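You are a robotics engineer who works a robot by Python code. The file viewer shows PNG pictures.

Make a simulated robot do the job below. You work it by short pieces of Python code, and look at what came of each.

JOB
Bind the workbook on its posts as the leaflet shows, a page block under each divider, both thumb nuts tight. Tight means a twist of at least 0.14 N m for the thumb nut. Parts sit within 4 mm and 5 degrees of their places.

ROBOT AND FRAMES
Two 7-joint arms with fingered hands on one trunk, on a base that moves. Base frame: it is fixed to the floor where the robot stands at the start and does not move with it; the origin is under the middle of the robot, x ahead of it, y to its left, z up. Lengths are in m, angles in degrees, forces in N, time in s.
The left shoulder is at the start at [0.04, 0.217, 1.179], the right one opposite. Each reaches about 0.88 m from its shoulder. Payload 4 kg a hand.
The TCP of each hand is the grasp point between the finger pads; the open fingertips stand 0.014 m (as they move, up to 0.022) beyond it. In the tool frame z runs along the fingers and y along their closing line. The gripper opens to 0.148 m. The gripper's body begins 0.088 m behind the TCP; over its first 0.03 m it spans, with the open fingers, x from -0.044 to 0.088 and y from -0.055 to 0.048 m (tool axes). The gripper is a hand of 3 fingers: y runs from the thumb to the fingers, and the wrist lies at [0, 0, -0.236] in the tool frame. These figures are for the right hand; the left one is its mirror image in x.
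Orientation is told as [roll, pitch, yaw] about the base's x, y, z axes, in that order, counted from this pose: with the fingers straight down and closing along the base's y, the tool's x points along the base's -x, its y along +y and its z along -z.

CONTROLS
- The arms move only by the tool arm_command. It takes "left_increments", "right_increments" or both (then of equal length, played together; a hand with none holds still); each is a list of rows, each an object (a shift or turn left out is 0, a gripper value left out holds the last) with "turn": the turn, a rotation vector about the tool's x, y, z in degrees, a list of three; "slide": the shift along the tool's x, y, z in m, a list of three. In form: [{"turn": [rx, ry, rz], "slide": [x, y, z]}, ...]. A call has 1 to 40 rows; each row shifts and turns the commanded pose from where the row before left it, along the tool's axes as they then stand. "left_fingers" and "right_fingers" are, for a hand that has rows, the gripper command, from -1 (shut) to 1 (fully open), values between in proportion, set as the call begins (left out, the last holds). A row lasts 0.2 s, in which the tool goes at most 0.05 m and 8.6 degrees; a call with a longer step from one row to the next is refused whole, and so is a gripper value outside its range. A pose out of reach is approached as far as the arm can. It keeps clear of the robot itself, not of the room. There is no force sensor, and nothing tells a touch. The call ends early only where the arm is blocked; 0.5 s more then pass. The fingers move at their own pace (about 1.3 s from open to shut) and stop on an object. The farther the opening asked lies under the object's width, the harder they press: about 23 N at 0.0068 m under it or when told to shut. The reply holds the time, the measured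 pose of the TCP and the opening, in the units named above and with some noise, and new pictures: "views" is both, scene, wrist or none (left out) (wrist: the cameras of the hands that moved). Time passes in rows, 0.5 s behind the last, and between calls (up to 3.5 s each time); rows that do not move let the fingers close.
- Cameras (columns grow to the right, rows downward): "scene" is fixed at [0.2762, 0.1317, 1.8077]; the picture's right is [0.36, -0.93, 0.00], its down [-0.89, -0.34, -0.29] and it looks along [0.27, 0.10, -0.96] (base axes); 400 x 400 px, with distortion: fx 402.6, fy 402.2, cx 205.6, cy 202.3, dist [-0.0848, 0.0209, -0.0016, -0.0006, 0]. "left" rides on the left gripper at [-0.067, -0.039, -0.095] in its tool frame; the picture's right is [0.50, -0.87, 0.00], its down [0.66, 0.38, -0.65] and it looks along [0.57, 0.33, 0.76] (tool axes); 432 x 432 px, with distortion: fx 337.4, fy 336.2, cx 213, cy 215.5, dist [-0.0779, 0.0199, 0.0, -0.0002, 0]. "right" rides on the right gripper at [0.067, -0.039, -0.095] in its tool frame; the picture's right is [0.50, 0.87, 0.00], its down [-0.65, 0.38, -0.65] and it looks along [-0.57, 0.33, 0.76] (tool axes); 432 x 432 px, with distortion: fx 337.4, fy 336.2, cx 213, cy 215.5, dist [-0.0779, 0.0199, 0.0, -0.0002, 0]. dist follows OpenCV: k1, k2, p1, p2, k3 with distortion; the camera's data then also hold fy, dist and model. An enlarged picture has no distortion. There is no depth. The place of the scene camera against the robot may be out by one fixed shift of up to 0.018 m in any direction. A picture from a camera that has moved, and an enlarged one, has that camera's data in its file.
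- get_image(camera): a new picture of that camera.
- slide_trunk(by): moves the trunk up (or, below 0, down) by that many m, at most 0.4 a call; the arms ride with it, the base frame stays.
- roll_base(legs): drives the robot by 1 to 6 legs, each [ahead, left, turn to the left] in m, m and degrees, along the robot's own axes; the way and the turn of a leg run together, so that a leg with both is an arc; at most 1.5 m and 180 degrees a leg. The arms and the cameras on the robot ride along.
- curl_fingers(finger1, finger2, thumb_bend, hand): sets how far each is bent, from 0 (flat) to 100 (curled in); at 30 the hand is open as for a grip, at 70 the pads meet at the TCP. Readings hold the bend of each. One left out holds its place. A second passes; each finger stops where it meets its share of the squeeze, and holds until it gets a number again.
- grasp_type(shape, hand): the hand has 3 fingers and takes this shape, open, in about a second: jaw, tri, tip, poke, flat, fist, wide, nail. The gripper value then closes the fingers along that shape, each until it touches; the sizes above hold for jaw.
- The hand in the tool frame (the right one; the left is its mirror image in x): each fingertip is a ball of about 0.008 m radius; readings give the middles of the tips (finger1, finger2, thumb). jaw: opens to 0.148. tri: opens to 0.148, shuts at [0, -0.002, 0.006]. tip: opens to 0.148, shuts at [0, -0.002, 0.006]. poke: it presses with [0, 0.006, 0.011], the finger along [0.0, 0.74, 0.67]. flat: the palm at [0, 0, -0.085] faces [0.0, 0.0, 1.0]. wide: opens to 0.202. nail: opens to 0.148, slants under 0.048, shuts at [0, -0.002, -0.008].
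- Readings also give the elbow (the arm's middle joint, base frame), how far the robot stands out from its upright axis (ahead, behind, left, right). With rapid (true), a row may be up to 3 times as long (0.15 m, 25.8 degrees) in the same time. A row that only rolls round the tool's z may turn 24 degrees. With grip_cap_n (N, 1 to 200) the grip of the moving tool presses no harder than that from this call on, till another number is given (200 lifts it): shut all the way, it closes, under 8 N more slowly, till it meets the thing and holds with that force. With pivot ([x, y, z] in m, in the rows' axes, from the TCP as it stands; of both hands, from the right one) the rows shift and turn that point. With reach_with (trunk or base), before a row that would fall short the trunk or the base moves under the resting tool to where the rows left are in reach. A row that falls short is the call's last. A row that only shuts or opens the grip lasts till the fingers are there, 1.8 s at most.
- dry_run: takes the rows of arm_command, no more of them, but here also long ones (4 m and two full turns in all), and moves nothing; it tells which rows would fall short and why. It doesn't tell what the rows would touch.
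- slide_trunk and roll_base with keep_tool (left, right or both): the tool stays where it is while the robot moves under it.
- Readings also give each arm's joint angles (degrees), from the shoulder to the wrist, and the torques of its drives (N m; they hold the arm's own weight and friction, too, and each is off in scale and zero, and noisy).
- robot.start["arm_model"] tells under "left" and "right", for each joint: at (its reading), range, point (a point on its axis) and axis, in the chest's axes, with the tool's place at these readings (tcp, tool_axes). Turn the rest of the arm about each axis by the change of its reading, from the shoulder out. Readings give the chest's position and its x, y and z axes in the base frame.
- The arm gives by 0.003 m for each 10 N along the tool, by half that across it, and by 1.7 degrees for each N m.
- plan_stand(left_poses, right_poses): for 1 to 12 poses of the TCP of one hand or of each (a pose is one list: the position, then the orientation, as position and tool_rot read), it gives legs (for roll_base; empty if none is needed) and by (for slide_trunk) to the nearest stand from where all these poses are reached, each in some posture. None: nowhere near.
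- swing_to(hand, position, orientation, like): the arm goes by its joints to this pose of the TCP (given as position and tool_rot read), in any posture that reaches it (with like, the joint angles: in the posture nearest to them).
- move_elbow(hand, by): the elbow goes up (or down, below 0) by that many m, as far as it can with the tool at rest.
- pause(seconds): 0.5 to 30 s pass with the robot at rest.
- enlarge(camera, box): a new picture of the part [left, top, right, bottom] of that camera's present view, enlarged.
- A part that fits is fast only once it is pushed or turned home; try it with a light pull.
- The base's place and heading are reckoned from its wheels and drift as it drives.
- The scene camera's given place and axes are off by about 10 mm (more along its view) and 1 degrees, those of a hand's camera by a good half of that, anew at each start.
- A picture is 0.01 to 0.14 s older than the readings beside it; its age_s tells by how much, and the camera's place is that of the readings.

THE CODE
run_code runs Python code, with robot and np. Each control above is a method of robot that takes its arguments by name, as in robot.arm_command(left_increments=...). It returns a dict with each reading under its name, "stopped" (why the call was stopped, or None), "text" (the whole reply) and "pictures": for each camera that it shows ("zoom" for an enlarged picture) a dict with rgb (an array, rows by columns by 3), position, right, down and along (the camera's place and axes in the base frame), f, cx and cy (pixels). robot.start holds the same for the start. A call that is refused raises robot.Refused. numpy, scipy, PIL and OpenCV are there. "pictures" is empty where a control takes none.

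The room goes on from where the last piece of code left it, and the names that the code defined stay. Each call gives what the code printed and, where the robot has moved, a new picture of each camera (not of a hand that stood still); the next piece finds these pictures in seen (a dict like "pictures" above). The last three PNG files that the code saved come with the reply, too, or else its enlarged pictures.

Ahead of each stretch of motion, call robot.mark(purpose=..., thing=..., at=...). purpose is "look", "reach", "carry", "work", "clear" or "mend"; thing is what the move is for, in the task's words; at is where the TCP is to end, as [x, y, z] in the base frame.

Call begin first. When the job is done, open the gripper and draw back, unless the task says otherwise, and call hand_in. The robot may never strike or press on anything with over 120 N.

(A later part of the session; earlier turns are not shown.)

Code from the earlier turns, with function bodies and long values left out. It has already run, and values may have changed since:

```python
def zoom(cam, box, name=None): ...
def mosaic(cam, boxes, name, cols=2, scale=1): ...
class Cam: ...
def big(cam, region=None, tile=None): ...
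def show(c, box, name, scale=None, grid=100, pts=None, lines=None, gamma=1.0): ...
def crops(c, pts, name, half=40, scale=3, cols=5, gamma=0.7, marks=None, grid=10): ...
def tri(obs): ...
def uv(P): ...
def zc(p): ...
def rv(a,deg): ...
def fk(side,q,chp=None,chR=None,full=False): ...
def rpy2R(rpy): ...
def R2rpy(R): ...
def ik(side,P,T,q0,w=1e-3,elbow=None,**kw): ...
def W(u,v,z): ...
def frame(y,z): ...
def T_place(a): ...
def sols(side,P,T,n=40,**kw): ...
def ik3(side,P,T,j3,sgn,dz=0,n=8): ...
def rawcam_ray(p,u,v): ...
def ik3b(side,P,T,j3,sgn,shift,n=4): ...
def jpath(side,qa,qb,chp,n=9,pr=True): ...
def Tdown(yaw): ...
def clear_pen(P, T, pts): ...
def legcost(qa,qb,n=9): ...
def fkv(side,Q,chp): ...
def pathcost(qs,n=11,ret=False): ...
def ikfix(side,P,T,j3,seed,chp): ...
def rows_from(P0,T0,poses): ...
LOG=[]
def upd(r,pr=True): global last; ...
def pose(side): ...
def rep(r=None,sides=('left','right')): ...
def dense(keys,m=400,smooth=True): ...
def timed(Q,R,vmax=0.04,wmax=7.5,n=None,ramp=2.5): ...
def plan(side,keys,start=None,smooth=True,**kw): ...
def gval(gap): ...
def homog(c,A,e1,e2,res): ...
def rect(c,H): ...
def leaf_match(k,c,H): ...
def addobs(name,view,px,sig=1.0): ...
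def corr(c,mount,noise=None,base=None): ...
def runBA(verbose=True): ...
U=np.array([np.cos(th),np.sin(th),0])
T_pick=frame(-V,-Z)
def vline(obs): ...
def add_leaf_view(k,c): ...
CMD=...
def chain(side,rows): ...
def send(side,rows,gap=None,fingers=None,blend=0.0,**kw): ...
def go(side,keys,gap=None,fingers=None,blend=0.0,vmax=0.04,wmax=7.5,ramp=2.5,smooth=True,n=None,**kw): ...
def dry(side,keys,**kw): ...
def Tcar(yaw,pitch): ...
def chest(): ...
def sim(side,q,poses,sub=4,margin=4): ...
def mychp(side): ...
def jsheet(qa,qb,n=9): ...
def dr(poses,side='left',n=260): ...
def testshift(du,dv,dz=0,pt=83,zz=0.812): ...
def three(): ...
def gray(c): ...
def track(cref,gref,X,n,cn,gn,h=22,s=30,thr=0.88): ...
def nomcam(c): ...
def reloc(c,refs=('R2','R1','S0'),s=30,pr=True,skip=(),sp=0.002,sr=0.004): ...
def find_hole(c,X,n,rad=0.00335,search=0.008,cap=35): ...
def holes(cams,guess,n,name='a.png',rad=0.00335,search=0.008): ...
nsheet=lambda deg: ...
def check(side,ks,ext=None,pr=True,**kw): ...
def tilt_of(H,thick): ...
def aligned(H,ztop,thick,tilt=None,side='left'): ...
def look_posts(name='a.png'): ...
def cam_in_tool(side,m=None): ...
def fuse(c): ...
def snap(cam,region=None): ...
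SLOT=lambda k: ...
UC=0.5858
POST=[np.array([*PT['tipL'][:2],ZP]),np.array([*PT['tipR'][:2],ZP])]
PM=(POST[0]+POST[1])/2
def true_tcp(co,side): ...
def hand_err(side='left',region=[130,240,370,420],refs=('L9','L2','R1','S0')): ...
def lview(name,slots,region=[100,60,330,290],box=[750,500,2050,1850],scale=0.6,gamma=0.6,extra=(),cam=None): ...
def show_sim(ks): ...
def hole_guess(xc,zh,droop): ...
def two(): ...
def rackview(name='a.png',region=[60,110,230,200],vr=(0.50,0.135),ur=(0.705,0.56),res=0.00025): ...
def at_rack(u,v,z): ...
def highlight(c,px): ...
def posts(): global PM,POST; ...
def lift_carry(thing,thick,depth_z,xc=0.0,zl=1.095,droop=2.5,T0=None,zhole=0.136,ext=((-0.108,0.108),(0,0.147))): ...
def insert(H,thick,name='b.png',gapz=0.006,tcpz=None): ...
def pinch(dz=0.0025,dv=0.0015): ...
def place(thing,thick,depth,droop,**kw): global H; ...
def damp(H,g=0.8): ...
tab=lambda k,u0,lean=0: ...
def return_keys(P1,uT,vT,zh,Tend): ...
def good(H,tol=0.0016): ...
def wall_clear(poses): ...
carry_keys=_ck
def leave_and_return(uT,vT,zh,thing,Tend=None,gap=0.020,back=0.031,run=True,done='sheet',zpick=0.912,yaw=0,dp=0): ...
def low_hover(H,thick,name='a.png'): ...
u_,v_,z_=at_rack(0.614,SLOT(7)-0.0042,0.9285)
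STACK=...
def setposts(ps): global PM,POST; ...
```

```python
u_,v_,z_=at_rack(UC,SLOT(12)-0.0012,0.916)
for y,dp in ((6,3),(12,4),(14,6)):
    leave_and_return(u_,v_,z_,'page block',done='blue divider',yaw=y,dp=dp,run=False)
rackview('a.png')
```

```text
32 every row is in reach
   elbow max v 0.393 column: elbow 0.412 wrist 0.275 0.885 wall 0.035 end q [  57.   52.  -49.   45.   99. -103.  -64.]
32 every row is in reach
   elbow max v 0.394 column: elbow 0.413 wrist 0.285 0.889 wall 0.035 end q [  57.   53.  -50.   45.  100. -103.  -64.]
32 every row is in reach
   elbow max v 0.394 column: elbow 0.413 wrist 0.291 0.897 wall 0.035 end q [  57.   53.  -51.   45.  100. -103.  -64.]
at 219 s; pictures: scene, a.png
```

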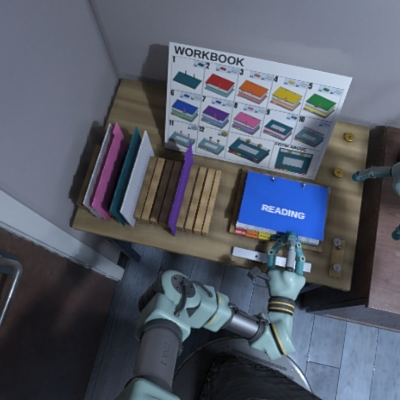

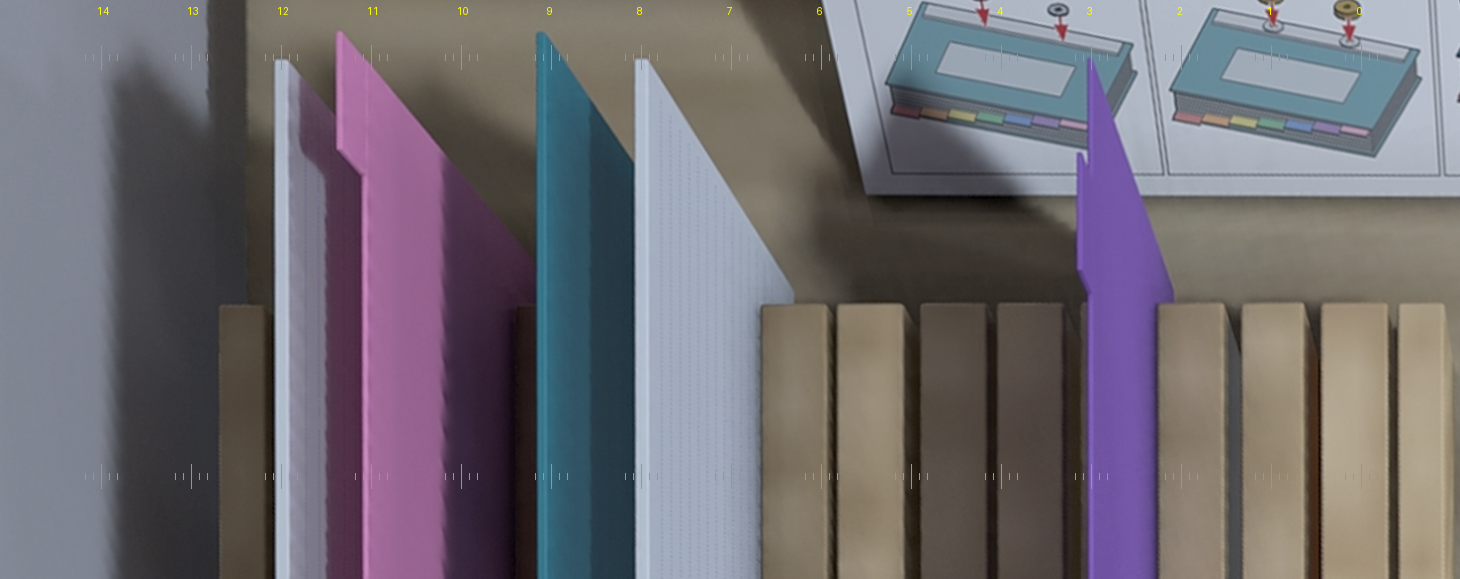

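```python
if leave_and_return(u_,v_,z_,'page block',done='blue divider',yaw=12,dp=4):
    STACK+=0.0016; setposts(posts()); lview('a.png',[11,12]); look_posts('b.png')
print(STACK)
```

```text
32 every row is in reach
   elbow max v 0.394 column: elbow 0.413 wrist 0.285 0.889 wall 0.035 end q [  57.   53.  -50.   45.  100. -103.  -64.]
t 220.4 n 5 left uvz [ 0.4964 -0.0556  0.8405] err mm [0.1 0.5 0.9] deg [-0.11  0.53  0.37] gap 0.0202 trunk 0.035
   q [48.0, 22.0, -121.1, 97.4, -1.7, -112.3, -21.9] elb [0.323 0.207 1.06 ] tq [12.39, 1.12, 3.47, 3.09, -0.81, -0.76, -0.04]
   tips [[-0.0149, 0.0094, 0.0058], [0.0148, 0.0083, 0.0059], [-0.0008, -0.0178, 0.0055]] [65.0, 65.0, 64.0]
t 227.1 n 27 left uvz [0.5855 0.4261 0.9188] err mm [ 0.2 -1.5  3.5] deg [-0.    0.2   0.09] gap 0.0202 trunk 0.035
   q [57.9, 53.8, -53.0, 47.4, 101.5, -102.4, -62.5] elb [0.308 0.375 1.195] tq [15.13, 7.4, 4.21, 2.22, 0.02, -0.11, 0.03]
   tips [[-0.0149, 0.0094, 0.0058], [0.0148, 0.0083, 0.0059], [-0.0008, -0.0178, 0.0055]] [65.0, 65.0, 64.0]
post shift mm [-0.57  0.3   0.  ] 255.0
post shift mm [-0.57  0.23  0.  ] 255.0
0.8078000000000005
at 228 s; pictures: scene, left, a.png, b.png
```

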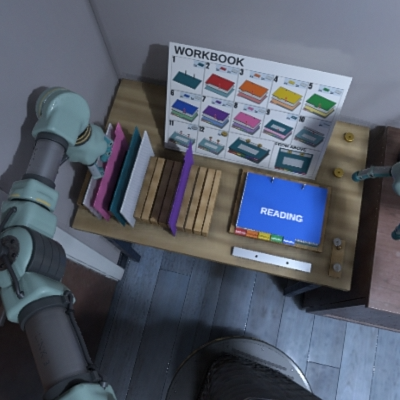

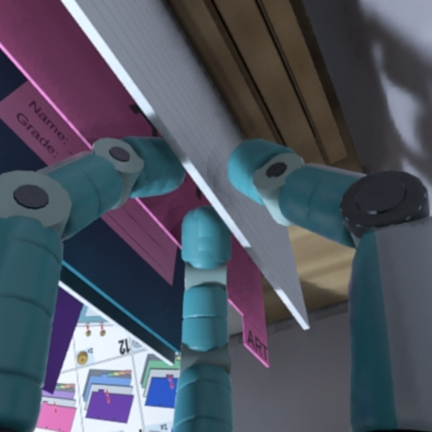

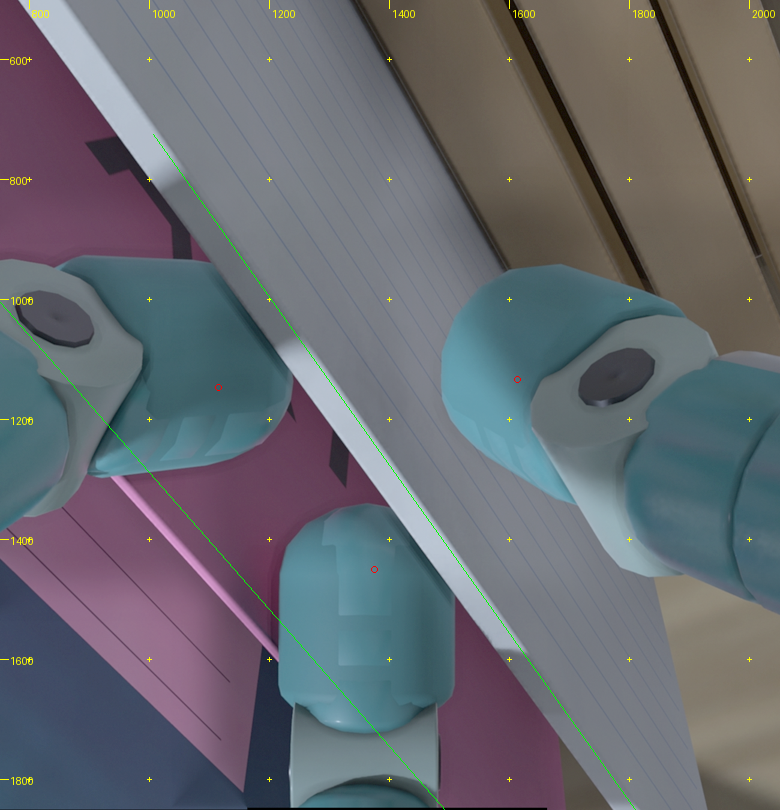

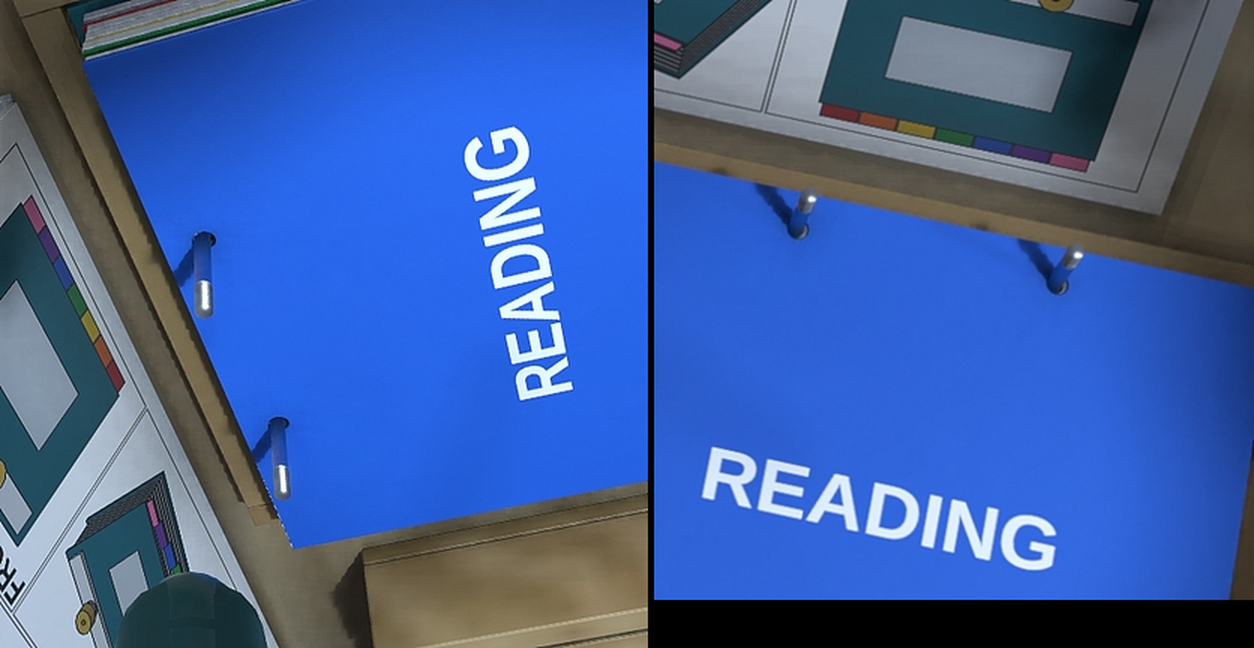

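```python
pinch(0.0035,-0.0005)
place('page block',0.0036,0.003,2.8)
```

```text
t 228.8 n 3 left uvz [0.5856 0.4271 0.9139] err mm [ 0.3 -0.   2.1] deg [-0.    0.2   0.09] gap 0.0029 trunk 0.035
   q [57.6, 53.6, -52.9, 47.0, 101.2, -101.9, -62.9] elb [0.309 0.376 1.191] tq [15.23, 7.1, 4.21, 2.14, -0.05, -0.02, -0.02]
   tips [[-0.0056, 0.0042, 0.0059], [0.0052, 0.0041, 0.0041], [-0.0004, -0.0102, 0.0058]] [70.0, 71.0, 68.0]
27 every row is in reach | {'rack': 0.016, 'wall': 0.097, 'leaf': 0.07, 'rhand': 0.054}
t 235.7 n 27 left uvz [ 0.5425 -0.0297  0.8704] err mm [ 0.4 -1.   2.7] deg [-0.    0.3   0.09] gap 0.004 trunk 0.035
   q [40.4, 23.4, -103.1, 91.6, -9.9, -110.7, -29.1] elb [0.298 0.213 1.032] tq [13.31, 1.33, 3.96, 3.53, -1.17, -0.74, 0.02]
   tips [[-0.0051, 0.0048, 0.0048], [0.0052, 0.0041, 0.0041], [0.0005, -0.0106, 0.0056]] [71.0, 71.0, 68.0]
  hole [0.6743 0.0116 0.8571] res mm [0.03 0.03] score [0.9, 0.84]
  hole [ 0.6754 -0.0685  0.8566] res mm [0. 0.] score [0.92, 0.83]
  off post uvz mm [ 1.54 -1.07 21.23]
  off post uvz mm [ 2.52 -0.99 20.71]
tilt 6.281477685946504
t 236.8 n 3 left uvz [ 0.5401 -0.0268  0.8559] err mm [ 0.1 -0.7  2.3] deg [0.38 0.08 0.19] gap 0.004 trunk 0.035
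   q [40.1, 22.9, -104.9, 89.0, -10.6, -109.8, -26.6] elb [0.295 0.21  1.033] tq [12.92, 0.37, 3.8, 3.4, -1.03, -0.84, -0.07]
   tips [[-0.0051, 0.0048, 0.0048], [0.0052, 0.0041, 0.0041], [0.0005, -0.0106, 0.0056]] [71.0, 71.0, 68.0]
  hole [0.6728 0.0137 0.8424] res mm [0.05 0.05] score [0.9, 0.81]
  hole [ 0.6731 -0.0663  0.8418] res mm [0. 0.] score [0.91, 0.82]
  off post uvz mm [0.01 1.09 6.45]
  off post uvz mm [0.27 1.15 5.93]
end TCP [ 0.5406 -0.0267  0.8368] tilt 10.0 [-81.4   0.8  96.1]
t 238.5 n 6 left uvz [ 0.5419 -0.0268  0.839 ] err mm [ 1.4 -0.1  2.2] deg [-0.09  0.07  0.03] gap 0.004 trunk 0.035
   q [40.2, 22.8, -105.2, 87.9, -9.6, -106.2, -26.7] elb [0.297 0.208 1.031] tq [12.88, 1.16, 3.71, 3.55, -0.84, -0.7, -0.1]
   tips [[-0.0051, 0.0048, 0.0048], [0.0052, 0.0041, 0.0041], [0.0005, -0.0106, 0.0056]] [71.0, 71.0, 68.0]
at 238 s; pictures: scene, left, a.png, b.png
```

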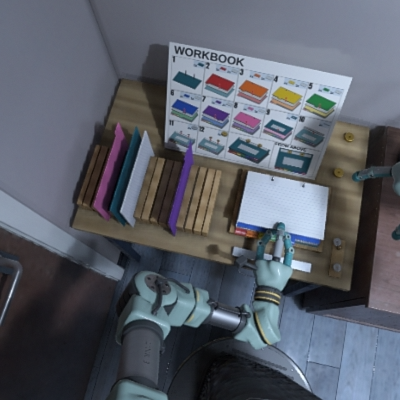

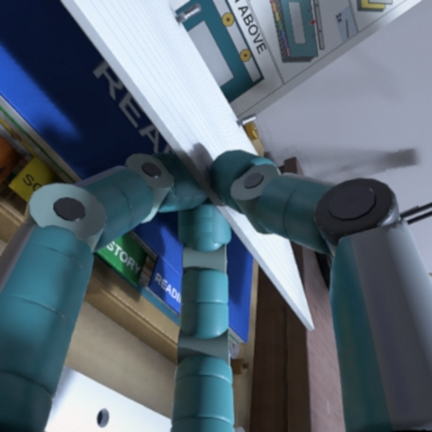

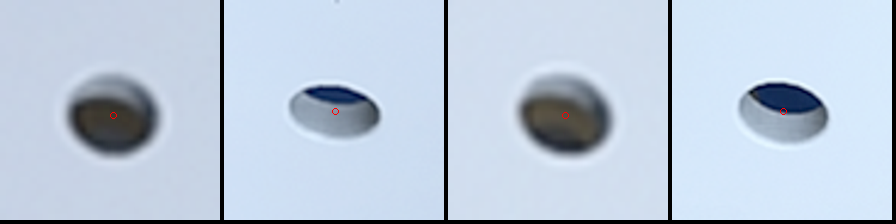

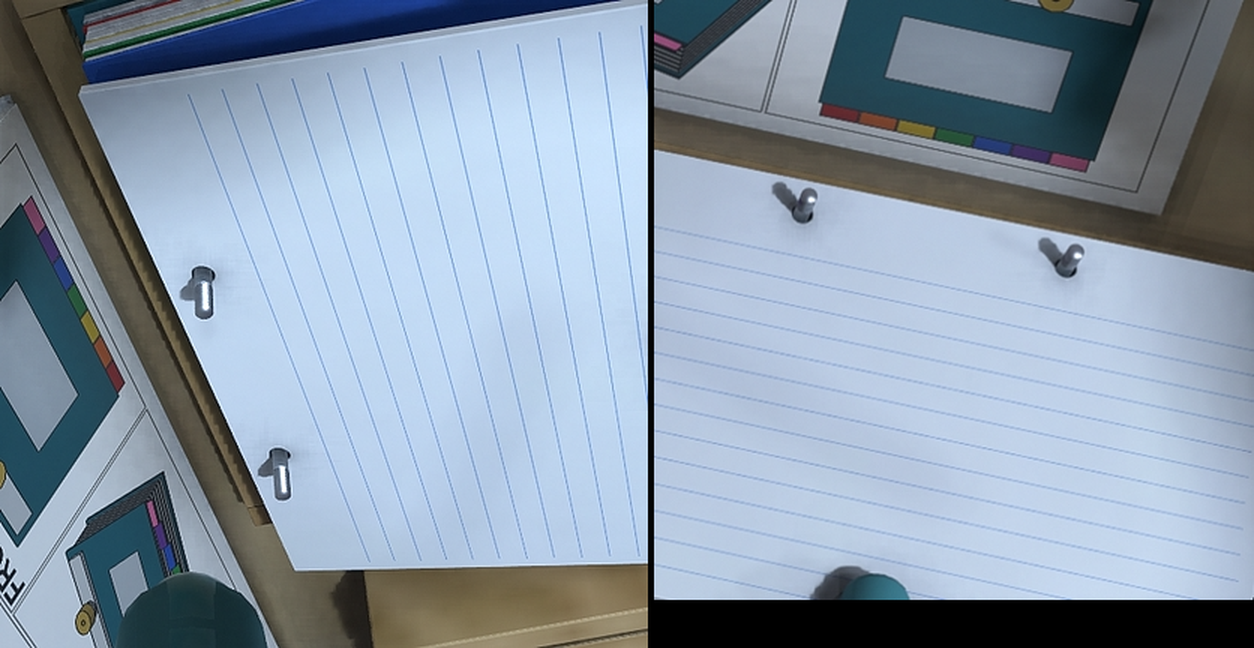

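```python
u_,v_,z_=at_rack(UC,SLOT(3)-0.003,0.9115)
if leave_and_return(u_,v_,z_,'purple divider',done='page block'):
    STACK+=0.0036; setposts(posts()); lview('a.png',[3],extra=[tab(3,0.631,0)]); look_posts('b.png')
print(STACK)
```

```text
32 every row is in reach
   elbow max v 0.346 column: elbow 0.428 wrist 0.289 0.877 wall 0.24 end q [  52.   45.  -51.   76.  100. -114.  -24.]
t 240.8 n 5 left uvz [ 0.5105 -0.027   0.8448] err mm [ 0.6 -0.8  3.3] deg [-0.09  0.07 -0.07] gap 0.0202 trunk 0.035
   q [37.0, 24.0, -103.9, 92.9, -10.4, -110.7, -27.8] elb [0.28  0.217 1.022] tq [10.95, 0.93, 3.57, 3.82, -0.93, -0.77, -0.04]
   tips [[-0.0162, 0.0084, 0.0061], [0.0152, 0.009, 0.0058], [-0.0007, -0.0186, 0.0064]] [65.0, 65.0, 65.0]
t 247.0 n 27 left uvz [0.5847 0.2238 0.9118] err mm [-0.6  0.5  1. ] deg [ 0.2   0.3  -0.11] gap 0.0202 trunk 0.035
   q [53.9, 45.5, -53.9, 76.5, 101.0, -112.6, -23.5] elb [0.326 0.336 1.154] tq [16.51, 5.44, 5.29, 2.65, -0.04, -0.07, 0.07]
   tips [[-0.0162, 0.0084, 0.0061], [0.0152, 0.009, 0.0058], [-0.0007, -0.0186, 0.0064]] [65.0, 65.0, 65.0]
post shift mm [-0.77  0.36  0.  ] 255.0
post shift mm [-0.75  0.33  0.  ] 255.0
0.8114000000000006
at 247 s; pictures: scene, left, a.png, b.png
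```

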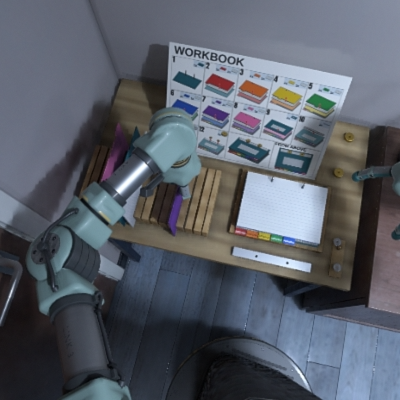

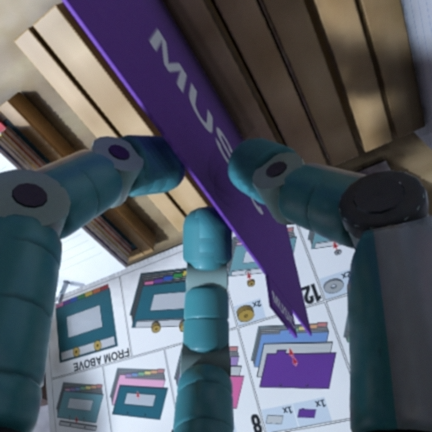

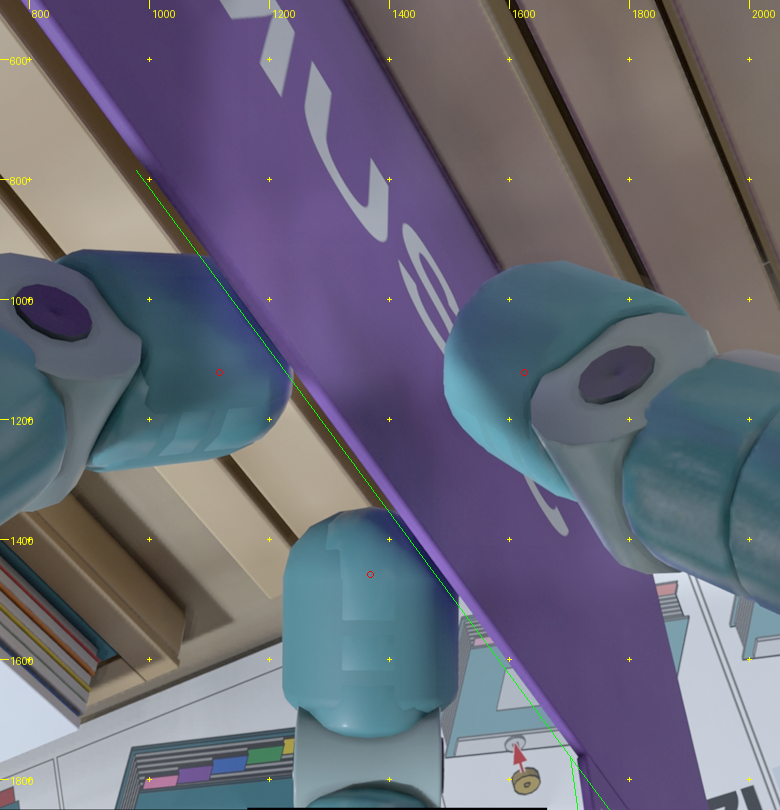

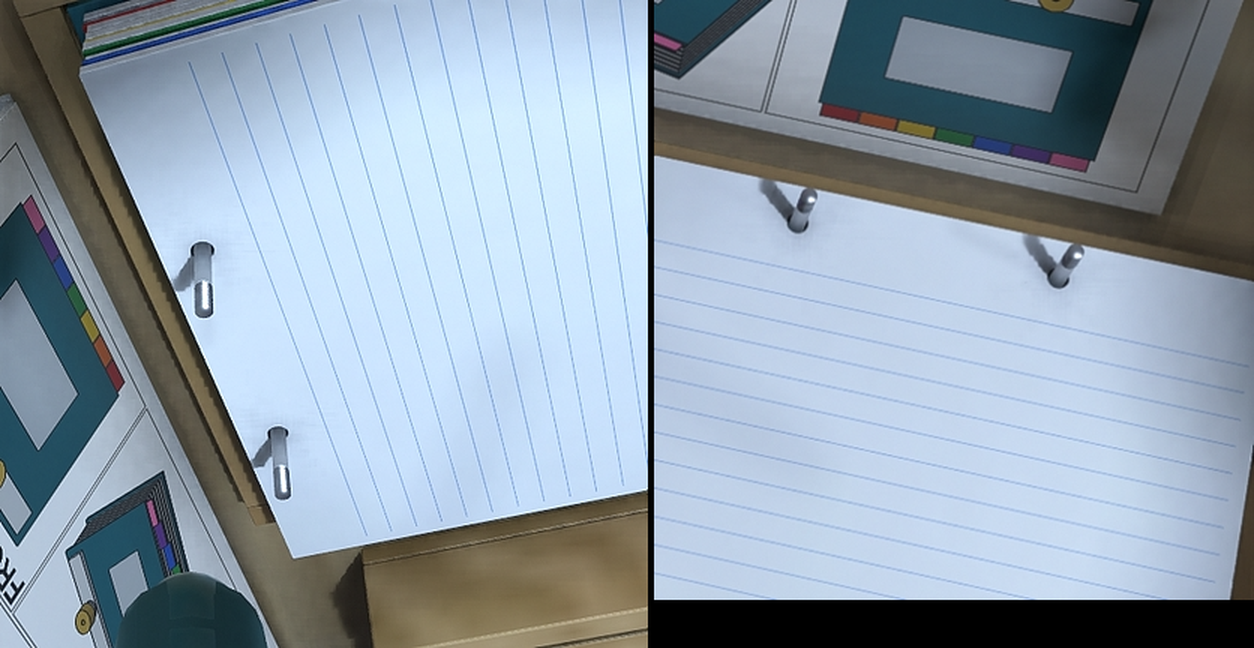

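```python
pinch(0.0,0.0015)
place('purple divider',0.0016,0.005,1.5,gapz=0.008,tcpz=STACK+0.028)
```

```text
t 248.7 n 3 left uvz [0.5839 0.2226 0.9144] err mm [-1.4 -2.2  3.6] deg [ 0.2   0.3  -0.11] gap 0.0018 trunk 0.035
   q [54.0, 45.6, -53.9, 76.7, 101.1, -112.8, -23.3] elb [0.326 0.335 1.157] tq [17.41, 5.63, 5.18, 2.13, 0.06, 0.03, -0.05]
   tips [[-0.0049, 0.0049, 0.0051], [0.006, 0.0059, 0.0037], [-0.0002, -0.0069, 0.0043]] [71.0, 71.0, 71.0]
27 every row is in reach | {'rack': 0.016, 'wall': 0.29, 'leaf': 0.025, 'rhand': 0.054}
t 255.3 n 27 left uvz [ 0.5452 -0.0307  0.8669] err mm [ 1.7 -2.   2.4] deg [ 0.    0.3  -0.21] gap 0.0016 trunk 0.035
   q [38.2, 23.6, -99.9, 90.6, -13.7, -107.1, -31.9] elb [0.292 0.216 1.024] tq [12.64, 1.36, 3.48, 3.54, -0.95, -0.64, -0.03]
   tips [[-0.0034, 0.0052, 0.0048], [0.0056, 0.0049, 0.0042], [-0.0002, -0.0069, 0.0043]] [71.0, 71.0, 71.0]
  hole [0.6737 0.009  0.8515] res mm [0.04 0.04] score [0.84, 0.68]
  hole [ 0.674  -0.0711  0.8518] res mm [0.03 0.03] score [0.82, 0.65]
  off post uvz mm [ 1.16 -3.64 15.63]
  off post uvz mm [ 1.33 -3.69 15.9 ]
tilt 6.850154381585034
t 256.3 n 3 left uvz [ 0.543  -0.0259  0.8544] err mm [ 1.  -1.   1.3] deg [-0.2   0.3  -0.08] gap 0.0016 trunk 0.035
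   q [37.5, 23.4, -100.3, 88.2, -14.9, -106.0, -30.4] elb [0.285 0.215 1.023] tq [11.83, 0.27, 3.41, 3.31, -1.01, -0.63, -0.03]
   tips [[-0.0034, 0.0052, 0.0048], [0.0056, 0.0049, 0.0042], [-0.0002, -0.0069, 0.0043]] [71.0, 71.0, 71.0]
  hole [0.6731 0.014  0.8394] res mm [0. 0.] score [0.86, 0.73]
  hole [ 0.6735 -0.066   0.8397] res mm [0.02 0.02] score [0.84, 0.68]
  off post uvz mm [0.58 1.35 3.54]
  off post uvz mm [0.78 1.35 3.82]
end TCP [ 0.5416 -0.026   0.8394] tilt 9.25 [-82.9  -0.4  96.6]
t 257.8 n 5 left uvz [ 0.5412 -0.0271  0.8412] err mm [-0.4 -1.1  1.8] deg [ 0.11 -0.04  0.07] gap 0.0016 trunk 0.035
   q [37.2, 22.7, -100.4, 86.8, -14.2, -104.4, -31.0] elb [0.281 0.212 1.021] tq [12.18, 1.35, 3.58, 3.9, -0.71, -0.52, -0.01]
   tips [[-0.0034, 0.0052, 0.0048], [0.0056, 0.0049, 0.0042], [-0.0002, -0.0069, 0.0043]] [71.0, 71.0, 71.0]
at 258 s; pictures: scene, left, a.png, b.png
```

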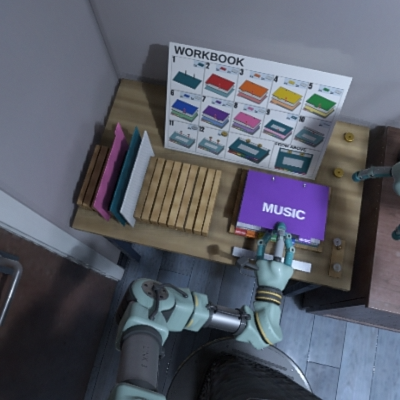

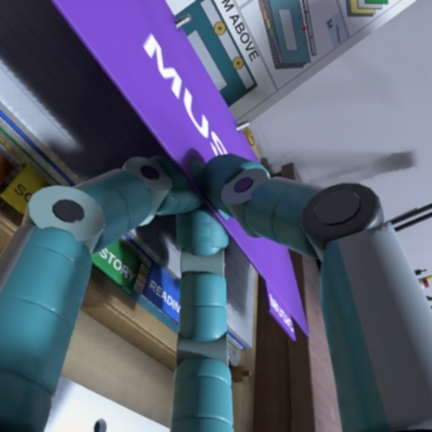

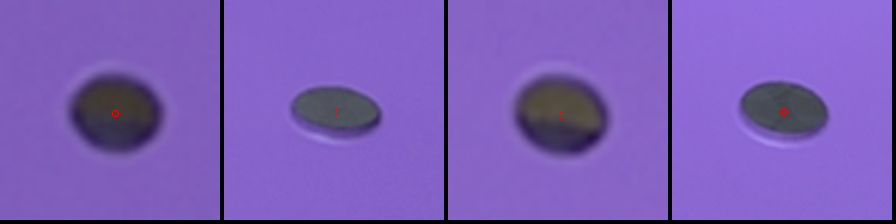

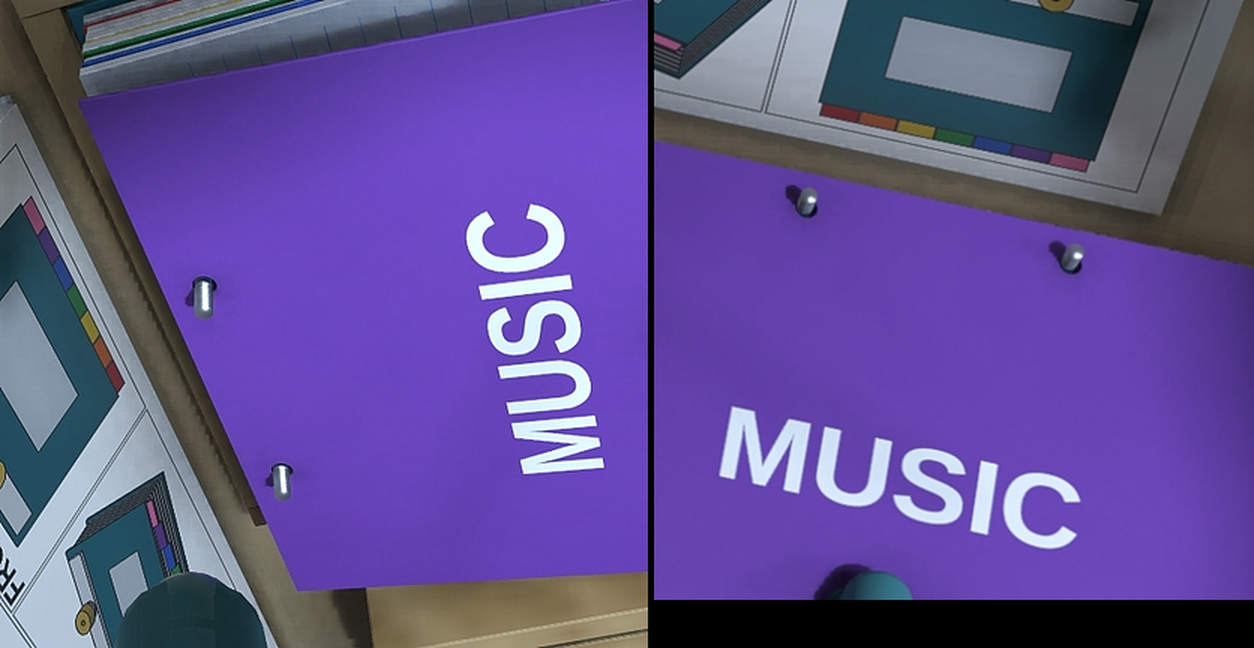

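```python
rackview('a.png')
T8=Tcar(0,15)
u_,v_,z_=at_rack(UC,SLOT(8)-0.0095,0.9160)
leave_and_return(u_,v_,z_,'page block',done='purple divider',Tend=T8,run=False)
_ck=carry_keys
def carry_keys(u0,v0,zl,uh,vh,zh,T0=None):
    if T0 is None: return _ck(u0,v0,zl,uh,vh,zh)
    z0=uv(CMD['left'][0])[2]
    return [(W(u0,v0,z0+0.012),T0),(W(u0,v0+0.003,z0+0.055),T_pick)]+_ck(u0,v0+0.003,zl,uh,vh,zh)
```

```text
31 every row is in reach
   elbow max v 0.36 column: elbow 0.419 wrist 0.289 0.873 wall 0.145 end q [  50.   46.  -45.   72.   89. -122.  -28.]
at 258 s; pictures: scene, a.png
```

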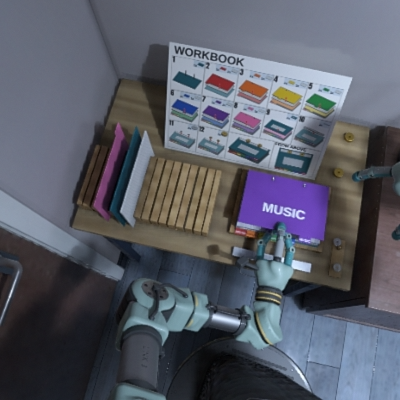

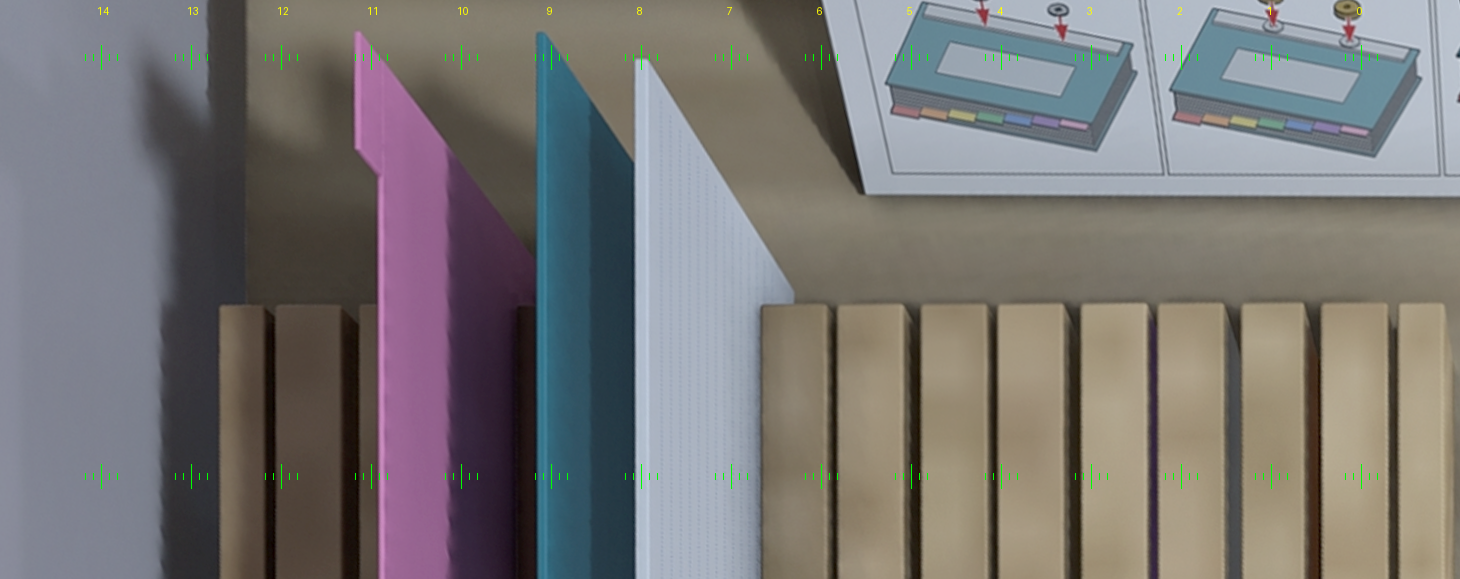

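```python
if leave_and_return(u_,v_,z_,'page block',done='purple divider',Tend=T8):
    STACK+=0.0016; setposts(posts()); lview('a.png',[8],extra=[[W(0.55,SLOT(9),0.9242),W(0.694,SLOT(9),0.9242)]]); look_posts('b.png')
print(STACK)
```

```text
31 every row is in reach
   elbow max v 0.36 column: elbow 0.419 wrist 0.289 0.873 wall 0.145 end q [  50.   46.  -45.   72.   89. -122.  -28.]
t 260.1 n 5 left uvz [ 0.5103 -0.0267  0.8467] err mm [-0.5 -0.8  3.4] deg [0.01 0.06 0.07] gap 0.0204 trunk 0.035
   q [34.7, 23.8, -100.7, 91.8, -13.8, -109.7, -30.7] elb [0.271 0.216 1.016] tq [10.59, 1.18, 3.5, 4.17, -0.85, -0.7, -0.08]
   tips [[-0.0156, 0.009, 0.0061], [0.0152, 0.0092, 0.0061], [-0.0006, -0.018, 0.0048]] [65.0, 65.0, 64.0]
t 266.6 n 26 left uvz [0.5856 0.3283 0.9172] err mm [ 0.3 -1.   1.9] deg [ 0.    0.3  -0.01] gap 0.0204 trunk 0.035
   q [50.0, 46.7, -45.7, 72.9, 89.7, -122.8, -27.1] elb [0.312 0.346 1.146] tq [16.7, 7.12, 4.5, 2.83, -0.15, -0.27, -0.02]
   tips [[-0.0156, 0.009, 0.0061], [0.0152, 0.0092, 0.0061], [-0.0006, -0.018, 0.0048]] [65.0, 65.0, 64.0]
post shift mm [-0.79  0.36 -0.  ] 255.0
post shift mm [-0.76  0.35  0.  ] 255.0
0.8130000000000006
at 267 s; pictures: scene, left, a.png, b.png
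```

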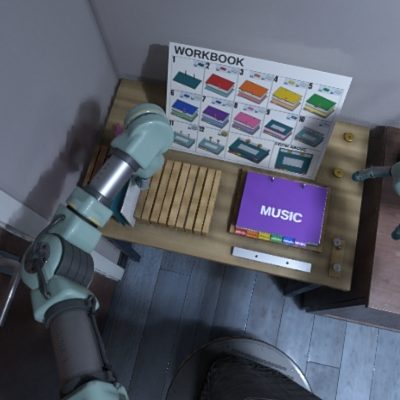

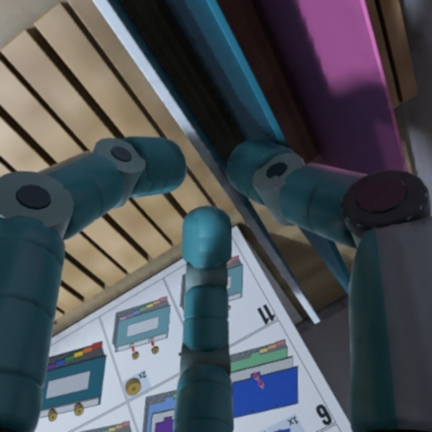

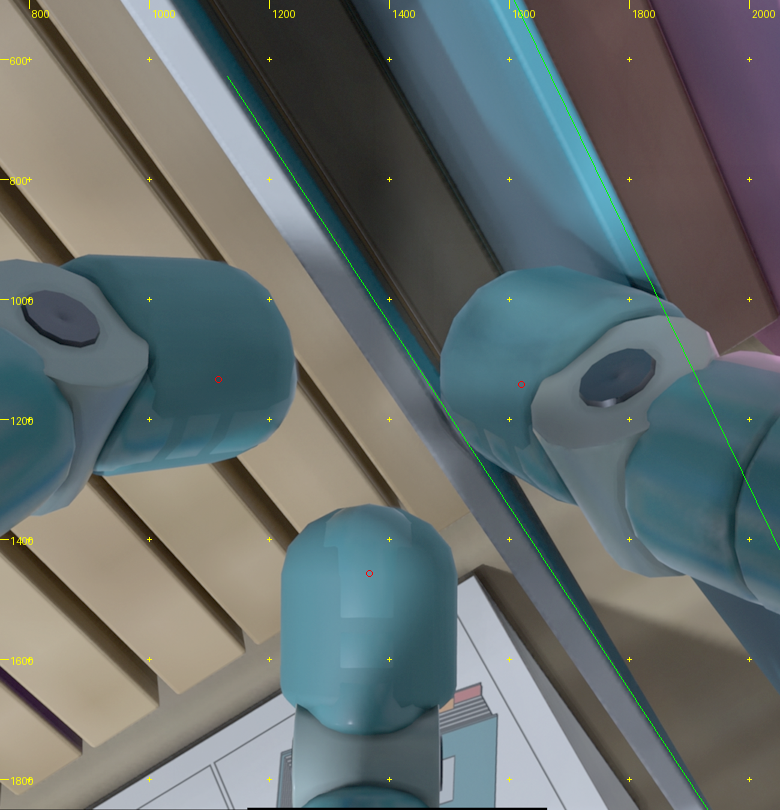

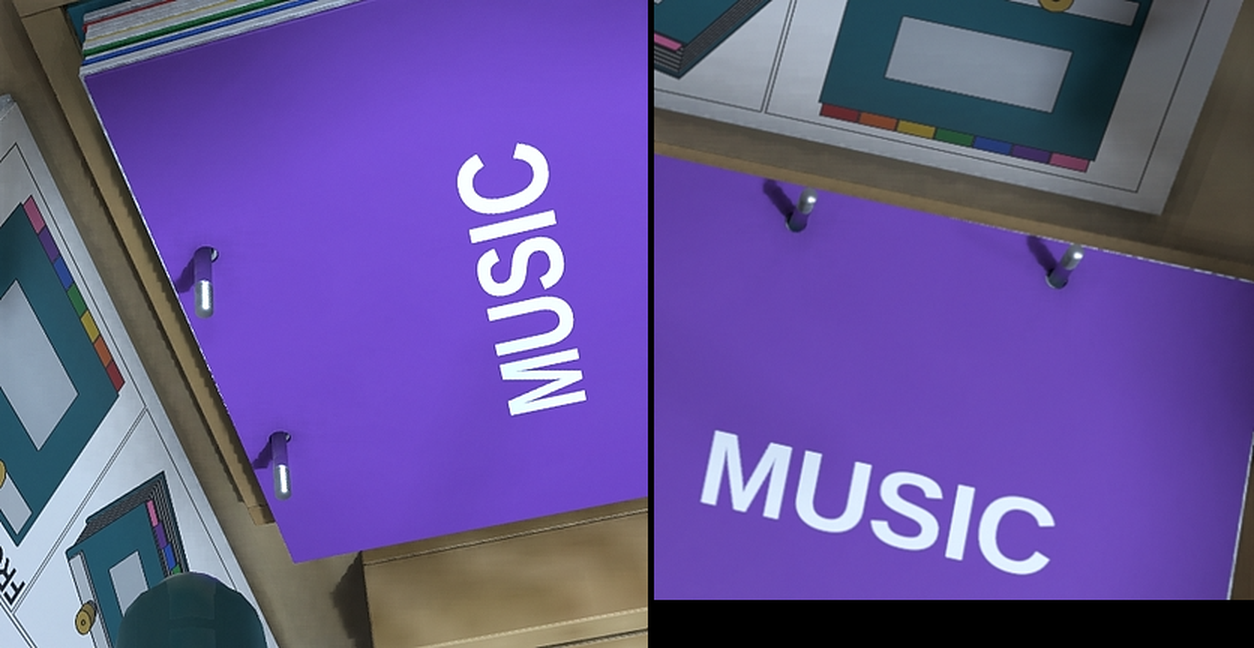

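```python
pinch(0.0035,0.003)
place('page block',0.0036,0.0025,2.8,T0=T8,gapz=0.0055,tcpz=STACK+0.028)
```

```text
t 267.7 n 3 left uvz [0.5847 0.3313 0.9136] err mm [-0.6 -1.   1.8] deg [-0.1   0.3  -0.01] gap 0.0007 trunk 0.035
   q [49.6, 46.7, -45.5, 72.4, 89.0, -121.9, -28.1] elb [0.31  0.346 1.146] tq [15.53, 7.5, 5.3, 3.02, -0.36, -0.31, -0.13]
   tips [[-0.0055, 0.0051, 0.0059], [0.0065, 0.0051, 0.0063], [0.0008, -0.0099, 0.0073]] [70.0, 70.0, 69.0]
27 every row is in reach | {'rack': -0.154, 'wall': 0.157, 'leaf': 0.07, 'rhand': 0.055}
t 274.4 n 27 left uvz [ 0.5433 -0.03    0.8693] err mm [ 2.  -1.3  1.6] deg [ 0.2   0.4  -0.01] gap 0.0008 trunk 0.035
   q [38.0, 23.6, -99.3, 91.4, -13.4, -107.6, -32.7] elb [0.291 0.212 1.028] tq [13.06, 0.14, 3.67, 3.36, -1.18, -0.73, 0.01]
   tips [[-0.0051, 0.0052, 0.0045], [0.0052, 0.0051, 0.0051], [0.0003, -0.0074, 0.0055]] [71.0, 71.0, 69.0]
  hole [0.6758 0.0088 0.8521] res mm [0.08 0.08] score [0.92, 0.8]
  hole [ 0.6762 -0.0713  0.8526] res mm [0.1 0.1] score [0.9, 0.79]
  off post uvz mm [ 3.22 -3.9  16.2 ]
  off post uvz mm [ 3.49 -3.97 16.72]
tilt 8.13419428352027
t 275.4 n 3 left uvz [ 0.5394 -0.0257  0.8604] err mm [ 1.5 -1.2  2.7] deg [-0.18  0.4   0.19] gap 0.0008 trunk 0.035
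   q [38.0, 23.6, -101.1, 89.9, -13.3, -108.1, -30.2] elb [0.288 0.217 1.028] tq [12.72, 0.35, 3.75, 3.82, -0.97, -0.92, 0.02]
   tips [[-0.0051, 0.0052, 0.0045], [0.0052, 0.0051, 0.0051], [0.0003, -0.0074, 0.0055]] [71.0, 71.0, 69.0]
  hole [0.6723 0.0143 0.8418] res mm [0.03 0.03] score [0.91, 0.83]
  hole [ 0.6726 -0.0658  0.8423] res mm [0.01 0.01] score [0.9, 0.82]
  off post uvz mm [-0.27  1.57  5.87]
  off post uvz mm [-0.03  1.6   6.43]
end TCP [ 0.5384 -0.0258  0.8413] tilt 9.75 [-83.5  -0.8  96.5]
t 277.2 n 6 left uvz [ 0.5383 -0.0278  0.8438] err mm [-0.1 -1.9  2.5] deg [ 0.14  0.3  -0.22] gap 0.0008 trunk 0.035
   q [37.7, 22.8, -101.8, 87.5, -13.3, -106.0, -30.2] elb [0.285 0.211 1.024] tq [12.48, 1.14, 3.62, 3.84, -0.93, -0.69, -0.03]
   tips [[-0.0051, 0.0052, 0.0045], [0.0052, 0.0051, 0.0051], [0.0003, -0.0074, 0.0055]] [71.0, 71.0, 69.0]
at 277 s; pictures: scene, left, a.png, b.png
```

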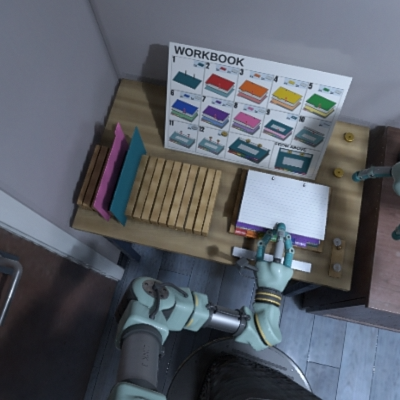

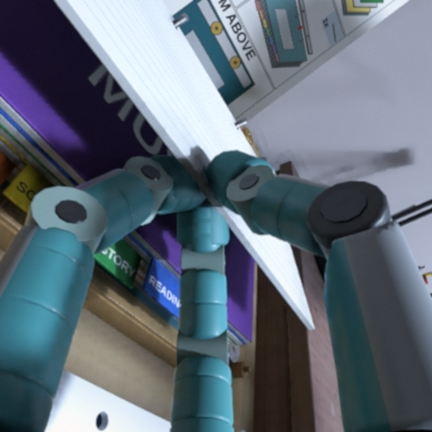

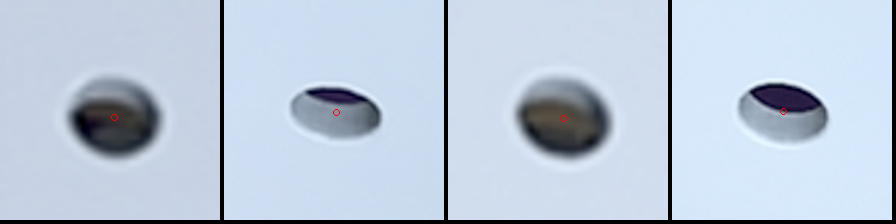

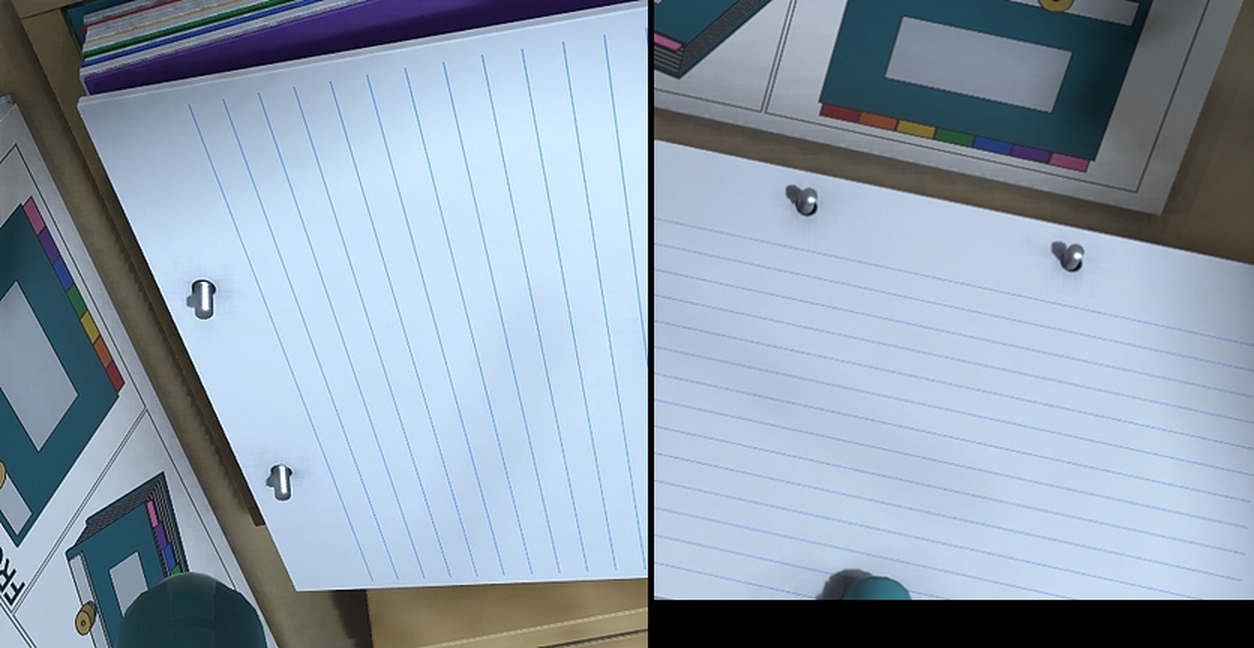

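```python
rackview('a.png')
u_,v_,z_=at_rack(UC,SLOT(11)-0.0023-0.003,0.9115)
leave_and_return(u_,v_,z_,'pink divider',done='page block',run=False)
```

```text
32 every row is in reach
   elbow max v 0.38 column: elbow 0.42 wrist 0.285 0.872 wall 0.062 end q [  51.   50.  -36.   52.   94. -111.  -57.]
at 277 s; pictures: scene, a.png
```

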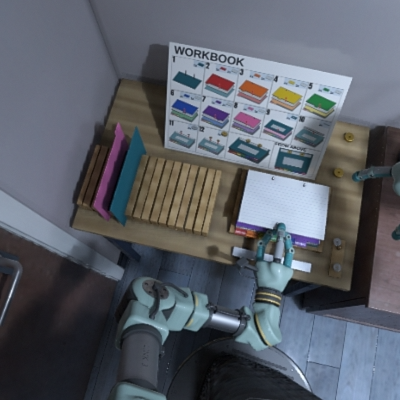

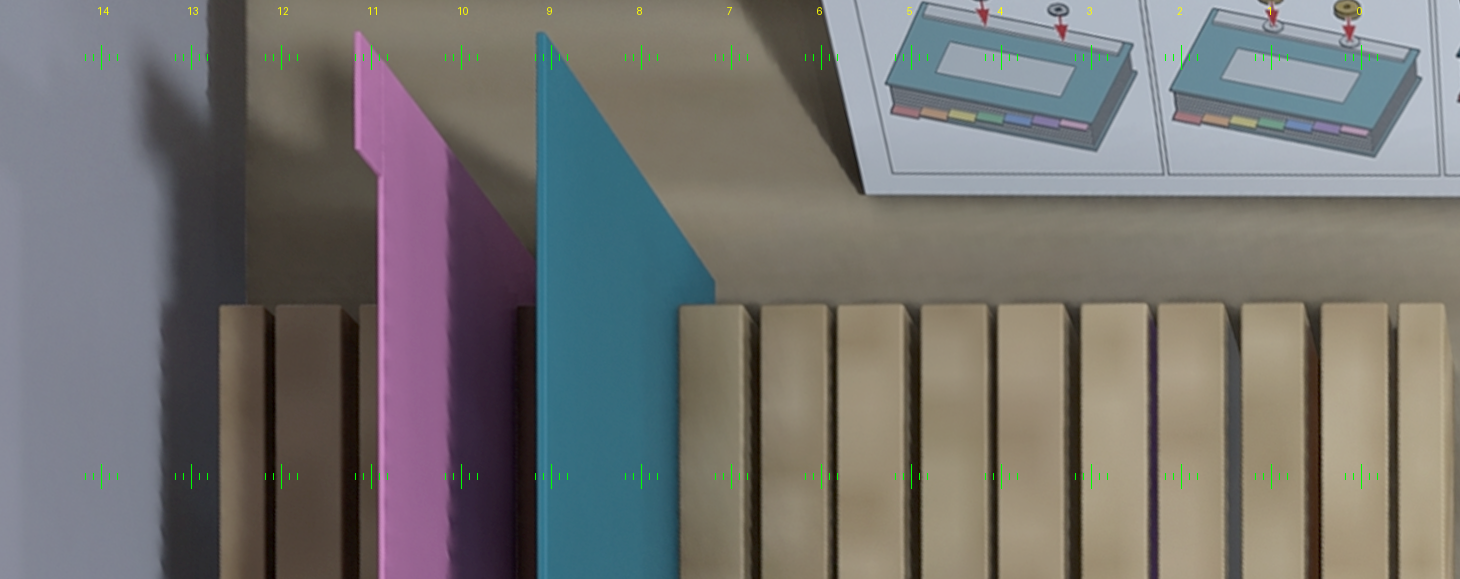

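```python
if leave_and_return(u_,v_,z_,'pink divider',done='page block'):
    STACK+=0.0036; setposts(posts()); lview('a.png',[11],extra=[tab(11,0.661,-0.0023)]); look_posts('b.png')
print(STACK)
```

```text
32 every row is in reach
   elbow max v 0.38 column: elbow 0.42 wrist 0.285 0.872 wall 0.062 end q [  51.   50.  -36.   52.   94. -111.  -57.]
t 279.6 n 5 left uvz [ 0.5083 -0.0261  0.8468] err mm [ 0.8 -0.5  2. ] deg [ 0.14  0.3  -0.22] gap 0.0184 trunk 0.035
   q [34.4, 24.0, -100.8, 92.2, -14.4, -110.2, -31.1] elb [0.272 0.22  1.014] tq [10.4, 0.79, 3.47, 3.95, -0.92, -0.7, -0.02]
   tips [[-0.0159, 0.0095, 0.006], [0.015, 0.0092, 0.0063], [0.0003, -0.0185, 0.0059]] [65.0, 65.0, 65.0]
t 286.1 n 27 left uvz [0.5848 0.4002 0.9135] err mm [-0.5 -0.8  2.7] deg [-0.    0.2   0.29] gap 0.0179 trunk 0.035
   q [50.5, 50.5, -36.9, 53.7, 94.8, -111.0, -55.3] elb [0.303 0.368 1.164] tq [15.44, 8.71, 3.93, 2.58, -0.01, -0.04, -0.05]
   tips [[-0.0148, 0.0094, 0.0062], [0.015, 0.0092, 0.0063], [0.0003, -0.0185, 0.0059]] [65.0, 65.0, 65.0]
post shift mm [-0.74  0.35  0.  ] 255.0
post shift mm [-0.71  0.35  0.  ] 255.0
0.8166000000000007
at 286 s; pictures: scene, left, a.png, b.png
```

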